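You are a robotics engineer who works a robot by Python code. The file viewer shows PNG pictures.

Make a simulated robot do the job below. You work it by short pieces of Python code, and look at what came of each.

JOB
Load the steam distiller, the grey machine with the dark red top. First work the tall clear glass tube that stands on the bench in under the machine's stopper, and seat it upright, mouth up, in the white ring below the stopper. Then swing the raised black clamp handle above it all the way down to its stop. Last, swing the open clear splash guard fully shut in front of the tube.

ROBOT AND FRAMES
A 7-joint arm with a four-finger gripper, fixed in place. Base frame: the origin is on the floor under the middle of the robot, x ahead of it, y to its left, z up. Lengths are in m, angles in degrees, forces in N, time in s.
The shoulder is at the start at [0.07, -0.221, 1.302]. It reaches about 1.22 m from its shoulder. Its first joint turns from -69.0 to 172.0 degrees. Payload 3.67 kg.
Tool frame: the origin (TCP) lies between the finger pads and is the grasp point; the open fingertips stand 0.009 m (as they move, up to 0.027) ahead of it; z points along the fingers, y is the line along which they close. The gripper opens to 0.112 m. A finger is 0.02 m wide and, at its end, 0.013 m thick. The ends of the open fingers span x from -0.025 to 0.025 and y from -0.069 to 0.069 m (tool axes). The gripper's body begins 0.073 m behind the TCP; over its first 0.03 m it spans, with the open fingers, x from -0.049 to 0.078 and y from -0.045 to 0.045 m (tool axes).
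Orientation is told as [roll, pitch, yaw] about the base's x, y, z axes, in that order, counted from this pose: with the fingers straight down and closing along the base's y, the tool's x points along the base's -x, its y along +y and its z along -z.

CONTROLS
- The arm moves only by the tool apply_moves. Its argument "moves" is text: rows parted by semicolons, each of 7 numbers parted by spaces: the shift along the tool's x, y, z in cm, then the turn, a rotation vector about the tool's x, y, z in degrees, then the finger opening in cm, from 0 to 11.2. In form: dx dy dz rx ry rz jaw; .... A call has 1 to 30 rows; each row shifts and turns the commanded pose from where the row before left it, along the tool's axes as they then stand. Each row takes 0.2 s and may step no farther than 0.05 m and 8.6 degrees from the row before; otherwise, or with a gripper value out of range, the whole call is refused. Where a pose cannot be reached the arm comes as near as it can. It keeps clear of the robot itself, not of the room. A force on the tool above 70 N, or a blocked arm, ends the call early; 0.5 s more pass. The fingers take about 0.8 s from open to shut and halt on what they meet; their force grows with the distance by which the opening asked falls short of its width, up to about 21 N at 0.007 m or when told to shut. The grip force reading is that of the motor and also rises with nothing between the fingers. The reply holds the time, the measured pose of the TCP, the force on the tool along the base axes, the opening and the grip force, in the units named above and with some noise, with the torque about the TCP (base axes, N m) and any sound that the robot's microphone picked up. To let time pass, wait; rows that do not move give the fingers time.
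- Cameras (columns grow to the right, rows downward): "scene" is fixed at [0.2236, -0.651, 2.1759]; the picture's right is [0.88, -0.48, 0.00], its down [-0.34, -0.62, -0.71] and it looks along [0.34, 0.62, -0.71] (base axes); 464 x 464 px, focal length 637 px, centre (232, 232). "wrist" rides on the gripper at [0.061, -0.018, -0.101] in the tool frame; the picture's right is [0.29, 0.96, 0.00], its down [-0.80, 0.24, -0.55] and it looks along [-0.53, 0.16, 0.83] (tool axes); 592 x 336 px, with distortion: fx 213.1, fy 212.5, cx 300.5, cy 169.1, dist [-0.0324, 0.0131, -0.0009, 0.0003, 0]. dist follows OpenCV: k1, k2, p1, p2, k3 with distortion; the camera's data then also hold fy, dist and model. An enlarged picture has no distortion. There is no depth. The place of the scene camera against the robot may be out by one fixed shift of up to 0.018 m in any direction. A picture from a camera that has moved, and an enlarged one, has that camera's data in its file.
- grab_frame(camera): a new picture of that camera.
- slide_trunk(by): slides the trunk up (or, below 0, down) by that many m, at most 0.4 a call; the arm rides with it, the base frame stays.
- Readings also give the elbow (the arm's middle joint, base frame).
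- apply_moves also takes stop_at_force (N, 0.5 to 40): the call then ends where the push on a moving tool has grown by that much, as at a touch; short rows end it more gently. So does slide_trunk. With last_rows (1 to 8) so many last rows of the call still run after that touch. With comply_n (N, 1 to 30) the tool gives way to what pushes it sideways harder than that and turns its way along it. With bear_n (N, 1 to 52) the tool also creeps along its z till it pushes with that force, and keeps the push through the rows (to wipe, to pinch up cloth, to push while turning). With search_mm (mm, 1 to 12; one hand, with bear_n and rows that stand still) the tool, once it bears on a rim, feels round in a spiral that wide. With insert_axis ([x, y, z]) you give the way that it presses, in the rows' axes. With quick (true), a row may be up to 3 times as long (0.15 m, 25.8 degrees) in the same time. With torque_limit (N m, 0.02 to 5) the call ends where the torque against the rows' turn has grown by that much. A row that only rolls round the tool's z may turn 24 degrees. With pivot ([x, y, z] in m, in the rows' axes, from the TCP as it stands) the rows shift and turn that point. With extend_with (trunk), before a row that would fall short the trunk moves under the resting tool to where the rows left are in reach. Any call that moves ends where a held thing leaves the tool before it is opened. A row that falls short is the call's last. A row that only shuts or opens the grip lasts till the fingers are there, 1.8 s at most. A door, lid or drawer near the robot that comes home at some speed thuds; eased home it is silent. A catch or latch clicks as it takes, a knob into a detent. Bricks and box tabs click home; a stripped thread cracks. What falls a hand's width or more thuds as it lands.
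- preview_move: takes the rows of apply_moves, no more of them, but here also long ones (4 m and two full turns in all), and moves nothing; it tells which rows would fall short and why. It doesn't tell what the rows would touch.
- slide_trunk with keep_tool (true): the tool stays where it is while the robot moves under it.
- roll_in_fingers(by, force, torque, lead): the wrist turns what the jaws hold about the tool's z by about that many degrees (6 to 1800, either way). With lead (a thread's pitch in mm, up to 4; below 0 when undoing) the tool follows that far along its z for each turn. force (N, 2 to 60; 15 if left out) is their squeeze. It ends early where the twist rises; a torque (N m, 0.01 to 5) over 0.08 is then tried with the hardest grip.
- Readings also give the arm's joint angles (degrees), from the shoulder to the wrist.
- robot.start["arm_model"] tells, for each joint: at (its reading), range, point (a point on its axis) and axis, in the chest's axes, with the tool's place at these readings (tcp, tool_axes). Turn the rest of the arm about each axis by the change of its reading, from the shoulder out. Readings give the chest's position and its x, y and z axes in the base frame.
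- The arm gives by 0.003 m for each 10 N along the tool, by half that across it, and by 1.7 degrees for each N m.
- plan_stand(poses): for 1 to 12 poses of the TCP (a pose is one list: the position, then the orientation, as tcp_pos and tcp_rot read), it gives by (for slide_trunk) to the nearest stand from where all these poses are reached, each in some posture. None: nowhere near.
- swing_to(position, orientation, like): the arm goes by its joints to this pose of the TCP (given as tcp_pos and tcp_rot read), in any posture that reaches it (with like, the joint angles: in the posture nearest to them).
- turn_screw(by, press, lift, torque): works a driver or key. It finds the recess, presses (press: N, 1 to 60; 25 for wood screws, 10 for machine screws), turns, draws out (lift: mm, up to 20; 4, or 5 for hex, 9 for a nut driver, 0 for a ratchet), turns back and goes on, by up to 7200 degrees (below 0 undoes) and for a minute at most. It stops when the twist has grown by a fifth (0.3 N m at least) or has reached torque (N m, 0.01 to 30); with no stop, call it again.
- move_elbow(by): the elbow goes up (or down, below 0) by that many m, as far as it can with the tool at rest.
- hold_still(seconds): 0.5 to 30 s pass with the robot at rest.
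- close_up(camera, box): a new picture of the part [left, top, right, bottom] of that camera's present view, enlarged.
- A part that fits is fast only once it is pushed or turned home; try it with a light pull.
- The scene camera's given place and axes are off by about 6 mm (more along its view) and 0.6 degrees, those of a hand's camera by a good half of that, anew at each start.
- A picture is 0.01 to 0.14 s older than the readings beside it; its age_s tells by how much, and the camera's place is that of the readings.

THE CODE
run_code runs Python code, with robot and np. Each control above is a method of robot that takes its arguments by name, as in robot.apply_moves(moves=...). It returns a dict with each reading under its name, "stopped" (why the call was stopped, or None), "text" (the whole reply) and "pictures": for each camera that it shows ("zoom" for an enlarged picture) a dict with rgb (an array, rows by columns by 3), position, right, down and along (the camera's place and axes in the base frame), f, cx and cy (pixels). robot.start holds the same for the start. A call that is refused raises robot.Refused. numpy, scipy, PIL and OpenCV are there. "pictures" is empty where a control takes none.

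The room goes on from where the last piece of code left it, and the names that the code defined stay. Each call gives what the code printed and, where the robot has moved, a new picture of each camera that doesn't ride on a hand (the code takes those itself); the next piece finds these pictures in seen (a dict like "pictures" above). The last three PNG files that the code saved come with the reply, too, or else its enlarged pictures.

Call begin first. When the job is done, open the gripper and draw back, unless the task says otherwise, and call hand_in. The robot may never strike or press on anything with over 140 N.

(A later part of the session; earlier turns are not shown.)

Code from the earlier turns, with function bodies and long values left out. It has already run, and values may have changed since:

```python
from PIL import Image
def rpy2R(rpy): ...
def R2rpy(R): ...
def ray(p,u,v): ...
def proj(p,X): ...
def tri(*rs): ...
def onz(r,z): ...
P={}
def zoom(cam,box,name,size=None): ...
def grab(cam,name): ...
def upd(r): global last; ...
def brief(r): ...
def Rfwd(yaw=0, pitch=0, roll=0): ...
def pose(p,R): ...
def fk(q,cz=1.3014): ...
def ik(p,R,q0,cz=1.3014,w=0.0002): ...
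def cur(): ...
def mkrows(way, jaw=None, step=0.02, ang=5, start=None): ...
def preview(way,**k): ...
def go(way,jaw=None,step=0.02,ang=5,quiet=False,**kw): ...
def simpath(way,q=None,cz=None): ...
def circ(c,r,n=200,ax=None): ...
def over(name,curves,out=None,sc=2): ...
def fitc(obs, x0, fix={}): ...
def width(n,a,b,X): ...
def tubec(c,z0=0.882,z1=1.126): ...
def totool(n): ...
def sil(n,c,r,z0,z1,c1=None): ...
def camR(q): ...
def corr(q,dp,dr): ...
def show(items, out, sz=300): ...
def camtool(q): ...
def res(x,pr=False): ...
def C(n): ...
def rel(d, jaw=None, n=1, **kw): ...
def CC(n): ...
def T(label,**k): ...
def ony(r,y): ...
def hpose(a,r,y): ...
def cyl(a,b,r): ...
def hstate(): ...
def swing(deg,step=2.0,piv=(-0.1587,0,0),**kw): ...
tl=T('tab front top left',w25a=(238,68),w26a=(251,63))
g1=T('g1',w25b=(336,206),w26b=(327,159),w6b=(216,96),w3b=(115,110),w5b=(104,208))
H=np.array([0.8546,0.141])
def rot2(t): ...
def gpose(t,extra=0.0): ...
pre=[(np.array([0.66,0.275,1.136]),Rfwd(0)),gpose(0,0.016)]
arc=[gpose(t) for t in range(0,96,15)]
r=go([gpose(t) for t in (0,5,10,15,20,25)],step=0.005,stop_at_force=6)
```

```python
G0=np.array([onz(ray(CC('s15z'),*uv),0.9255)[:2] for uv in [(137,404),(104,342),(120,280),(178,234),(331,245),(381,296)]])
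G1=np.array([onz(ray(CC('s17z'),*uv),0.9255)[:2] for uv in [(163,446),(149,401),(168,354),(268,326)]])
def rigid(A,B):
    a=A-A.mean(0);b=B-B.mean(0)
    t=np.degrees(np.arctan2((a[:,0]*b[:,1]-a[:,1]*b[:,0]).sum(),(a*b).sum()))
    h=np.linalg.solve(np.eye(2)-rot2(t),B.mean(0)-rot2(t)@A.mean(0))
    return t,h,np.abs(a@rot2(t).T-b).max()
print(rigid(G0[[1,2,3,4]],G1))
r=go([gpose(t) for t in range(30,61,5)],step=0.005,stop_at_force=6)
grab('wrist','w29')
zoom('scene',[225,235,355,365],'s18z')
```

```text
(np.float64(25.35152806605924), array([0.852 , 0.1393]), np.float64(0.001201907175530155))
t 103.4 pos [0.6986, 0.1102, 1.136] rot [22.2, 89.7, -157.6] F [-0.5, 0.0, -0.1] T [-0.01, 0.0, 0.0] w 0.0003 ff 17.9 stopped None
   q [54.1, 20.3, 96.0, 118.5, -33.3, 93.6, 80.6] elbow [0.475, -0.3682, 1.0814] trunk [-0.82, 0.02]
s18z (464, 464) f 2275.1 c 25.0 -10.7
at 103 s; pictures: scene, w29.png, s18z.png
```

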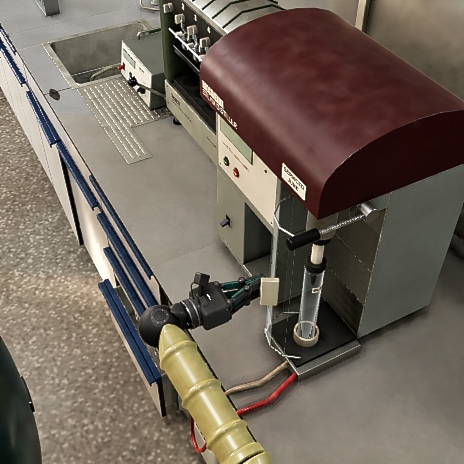

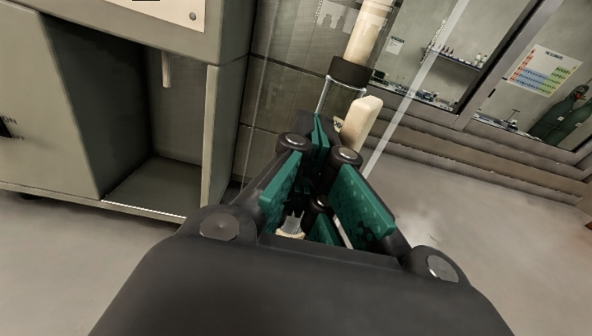

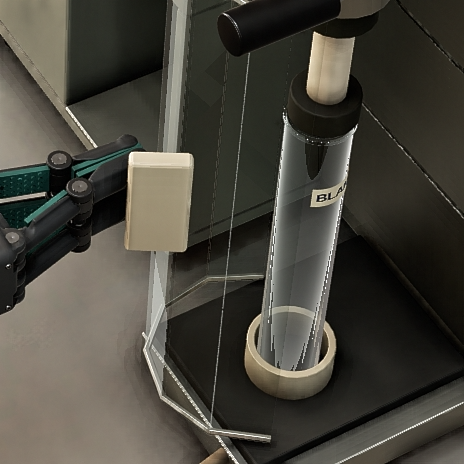

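```python
r=go([gpose(t) for t in range(63,85,3)],step=0.005,stop_at_force=4)
if not r['stopped']:
    r=go([gpose(t) for t in range(85,93,1)],step=0.0015,stop_at_force=4)
print(r['text'])
grab('wrist','w30')
zoom('scene',[245,250,375,380],'s19z')
```

```text
t 107.0 pos [0.73, 0.0538, 1.1365] rot [23.7, 89.5, -156.4] F [-0.1, -0.3, -0.3] T [0.0, -0.01, -0.03] w 0.0003 ff 17.5 stopped None
   q [55.1, 26.7, 97.2, 119.4, -31.1, 88.8, 83.0] elbow [0.4653, -0.4205, 1.1001] trunk [-0.82, 0.02]
t 110.5 pos [0.7445, 0.0445, 1.1372] rot [-169.9, 89.6, 10.2] F [0.1, 0.1, -0.2] T [0.04, -0.01, -0.01] w 0.0003 ff 17.2 stopped None
   q [55.0, 27.8, 98.0, 118.4, -31.4, 86.7, 83.8] elbow [0.4639, -0.4315, 1.1018] trunk [-0.82, 0.02]
   !! heard: click
t: 110.5
tcp_pos: [0.7445, 0.0445, 1.1372]
tcp_rot: [-169.9, 89.6, 10.2]
ft_force: [0.1, 0.1, -0.2]
ft_torque: [0.04, -0.01, -0.01]
width: 0.0003
finger_force: 17.2
joint angles: [55.0, 27.8, 98.0, 118.4, -31.4, 86.7, 83.8]
elbow: [0.4639, -0.4315, 1.1018]
joints allow a turn about the tool's z of: [130.0, -300.0]
trunk travel left (down, up): [-0.82, 0.02]
chest position: [-0.0012, 0.0003, 1.3712]
chest axes: [[1.0, 0.0, -0.0002], [0.0, 1.0, 0.0003], [0.0002, -0.0003, 1.0]]
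heard: click
s19z (464, 464) f 2275.1 c -46.4 -64.2
at 110 s; pictures: scene, w30.png, s19z.png
```

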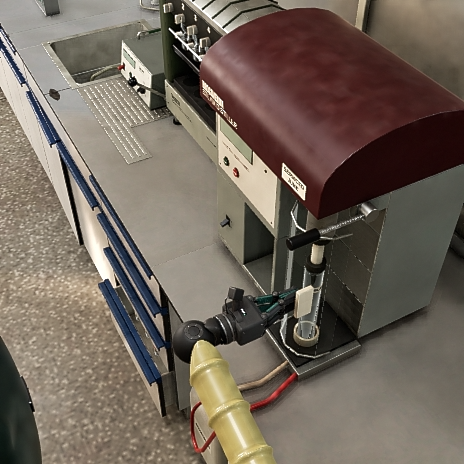

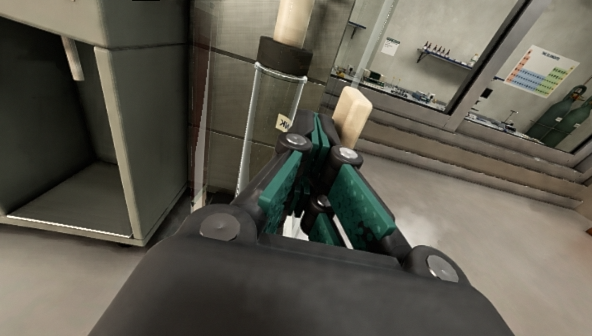

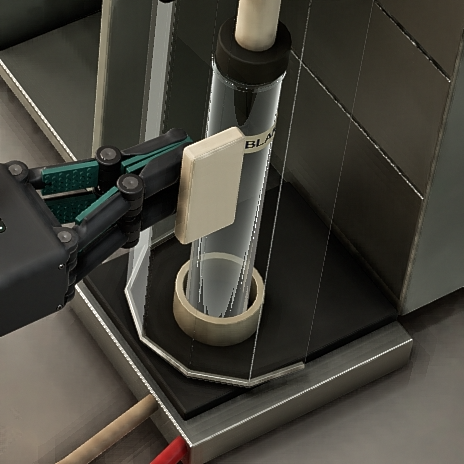

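```python
G2=np.array([onz(ray(CC('s19z'),*uv),0.9255)[:2] for uv in [(302,366),(249,383),(187,373),(142,338),(128,291)]])
print(G2,rigid(G0[:4],G2[:4]))
r=rel([0.002,-0.012,0],n=12,stop_at_force=3)
r=upd(robot.hold_still(seconds=0.5));brief(r)
zoom('scene',[245,250,375,380],'s20z')
```

```text
[[0.8514 0.0048]
 [0.8132 0.0106]
 [0.7818 0.0368]
 [0.7706 0.0746]
 [0.7827 0.1116]] (np.float64(90.39335268315692), array([0.851 , 0.1398]), np.float64(0.0016395930740892677))
t 111.7 pos [0.7443, 0.0432, 1.137] rot [-169.2, 89.7, 10.8] F [-0.3, 1.8, 0.2] T [-0.01, -0.03, -0.01] w 0.0003 ff 17.4 stopped stopped in row 3: the force on the tool changed by as much as was asked; the commanded pose now lies on the row's line, as far along as the tool got
   q [55.0, 27.9, 97.9, 118.6, -31.4, 86.7, 83.9] elbow [0.4628, -0.433, 1.1017] trunk [-0.819, 0.021]
t 112.2 pos [0.7443, 0.0432, 1.137] rot [-170.6, 89.6, 9.5] F [-0.7, 1.8, 0.1] T [0.0, -0.03, 0.01] w 0.0003 ff 17.5 stopped None
   q [55.0, 27.9, 97.9, 118.6, -31.4, 86.7, 83.8] elbow [0.4628, -0.433, 1.1017] trunk [-0.819, 0.021]
s20z (464, 464) f 2275.1 c -46.4 -64.2
at 112 s; pictures: scene, s20z.png
```

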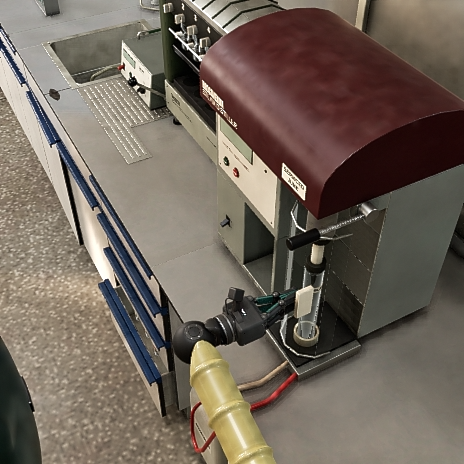

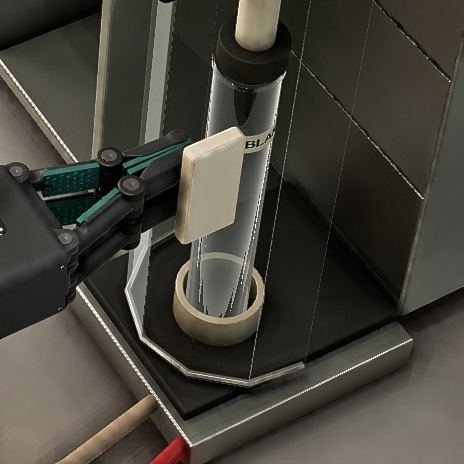

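```python
r=rel([-0.004,0.005,0],n=2)
r=rel([-0.03,0.005,0],n=4)
r=rel([-0.09,0.0,0.02],n=5)
JAW=11.2
r=go([(np.array([0.60,0.04,1.2]),Rfwd(8))])
r=upd(robot.hold_still(seconds=3));brief(r)
grab('wrist','w31')
zoom('scene',[245,250,375,380],'s21z')
zoom('scene',[260,185,390,315],'s22z')
G3=np.array([onz(ray(CC('s19z'),*uv),0.9255)[:2] for uv in [(302,366),(249,383)]])
print('handle end',ony(ray(CC('s13z'),103,211),-0.002),'rod',ony(ray(CC('s13z'),370,110),-0.002))
```

```text
t 112.8 pos [0.7395, 0.0494, 1.1375] rot [-172.4, 89.7, 7.7] F [0.2, -0.1, -1.6] T [0.01, 0.0, 0.0] w 0.0003 ff 17.1 stopped None
   q [55.0, 27.4, 97.8, 118.7, -31.5, 87.3, 83.6] elbow [0.4659, -0.4279, 1.0987] trunk [-0.819, 0.021]
t 114.0 pos [0.7111, 0.054, 1.1357] rot [-171.2, 89.7, 8.8] F [0.2, -0.6, 0.1] T [0.02, 0.03, 0.01] w 0.0003 ff 16.9 stopped None
   q [54.2, 27.0, 96.6, 121.5, -32.9, 90.4, 82.7] elbow [0.4633, -0.425, 1.094] trunk [-0.819, 0.021]
t 115.5 pos [0.6188, 0.0548, 1.1568] rot [-168.9, 89.8, 11.2] F [0.5, 1.1, -0.5] T [-0.01, 0.0, -0.01] w 0.0003 ff 17.7 stopped None
   q [52.1, 26.1, 94.0, 131.5, -37.0, 100.0, 78.1] elbow [0.4533, -0.4185, 1.0785] trunk [-0.819, 0.021]
t 116.5 pos [0.6002, 0.039, 1.1985] rot [-135.9, 89.8, 52.0] F [-0.5, 1.2, 0.9] T [0.01, -0.01, 0.01] w 0.1115 ff 0.0 stopped None
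   q [55.1, 31.1, 95.4, 138.5, -31.2, 94.5, 77.2] elbow [0.4558, -0.46, 1.1077] trunk [-0.819, 0.021]
t 119.5 pos [0.6005, 0.0393, 1.1984] rot [-148.1, 89.7, 39.7] F [-0.5, 0.2, 0.0] T [0.03, 0.0, -0.01] w 0.1115 ff 0.1 stopped None
   q [55.1, 31.1, 95.3, 138.5, -31.3, 94.4, 77.2] elbow [0.4558, -0.46, 1.1077] trunk [-0.819, 0.021]
s21z (464, 464) f 2275.1 c -46.4 -64.2
s22z (464, 464) f 2275.1 c -99.9 167.8
handle end [ 0.6996 -0.002   1.3774] rod [ 0.8651 -0.002   1.3704]
at 119 s; pictures: scene, w31.png, s21z.png, s22z.png
```

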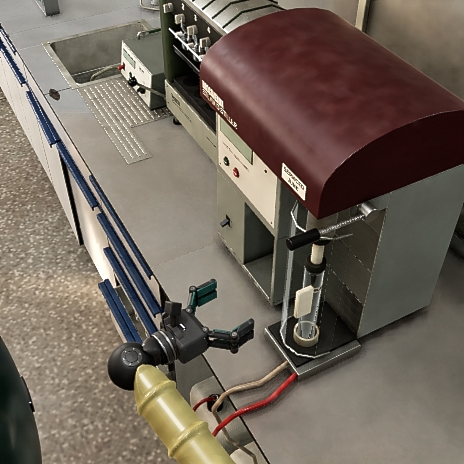

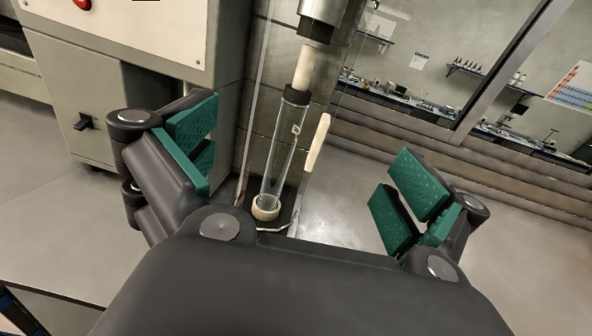

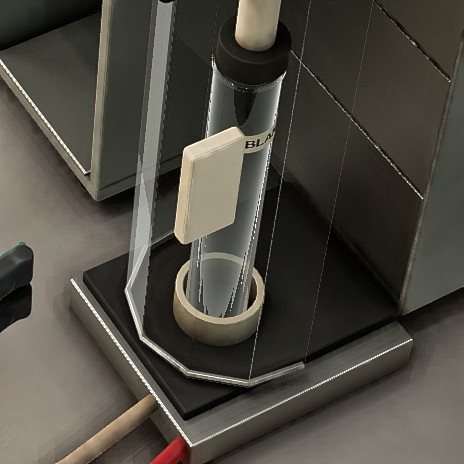

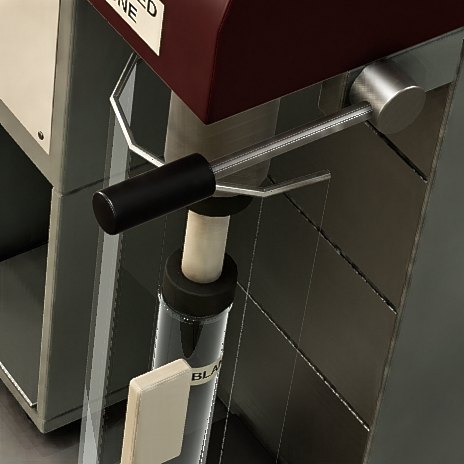

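```python
d=np.abs(P['s13z']['rgb'].astype(int)-P['s22z']['rgb'].astype(int)).mean(2)
print('change round handle grip',d[170:230,95:190].mean())
def zero(n,X): return proj(C(n),X).round(1)
P['w23c']=C('w23')
cur_=[]
for a in (3,0,-3):
    e=np.array([-np.cos(np.radians(a)),0,np.sin(np.radians(a))]);h=np.array([0.881,-0.002,1.363])
    cur_.append(circ(h+e*0.179,0.012,ax=e))
cur_.append(circ([0.881,-0.0086,1.363],0.014,ax=[0,1,0]))
im=over('w23c',cur_,sc=5)
Image.fromarray(im[300:1150,1150:1800]).save('o1.png')
```

```text
change round handle grip 5.650760233918129
at 119 s; pictures: o1.png
```

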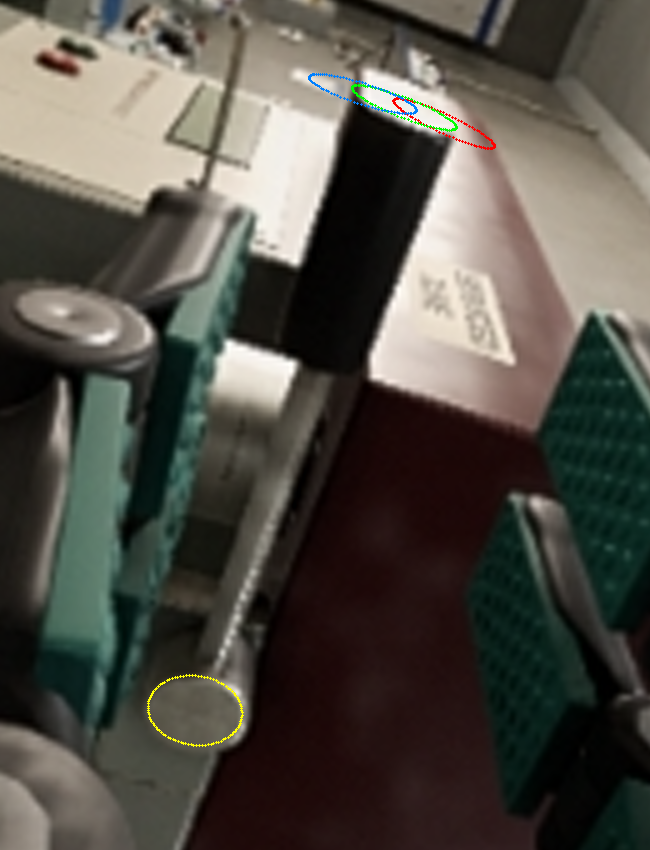

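Request:
hand_in()

```text
Handed in.
```

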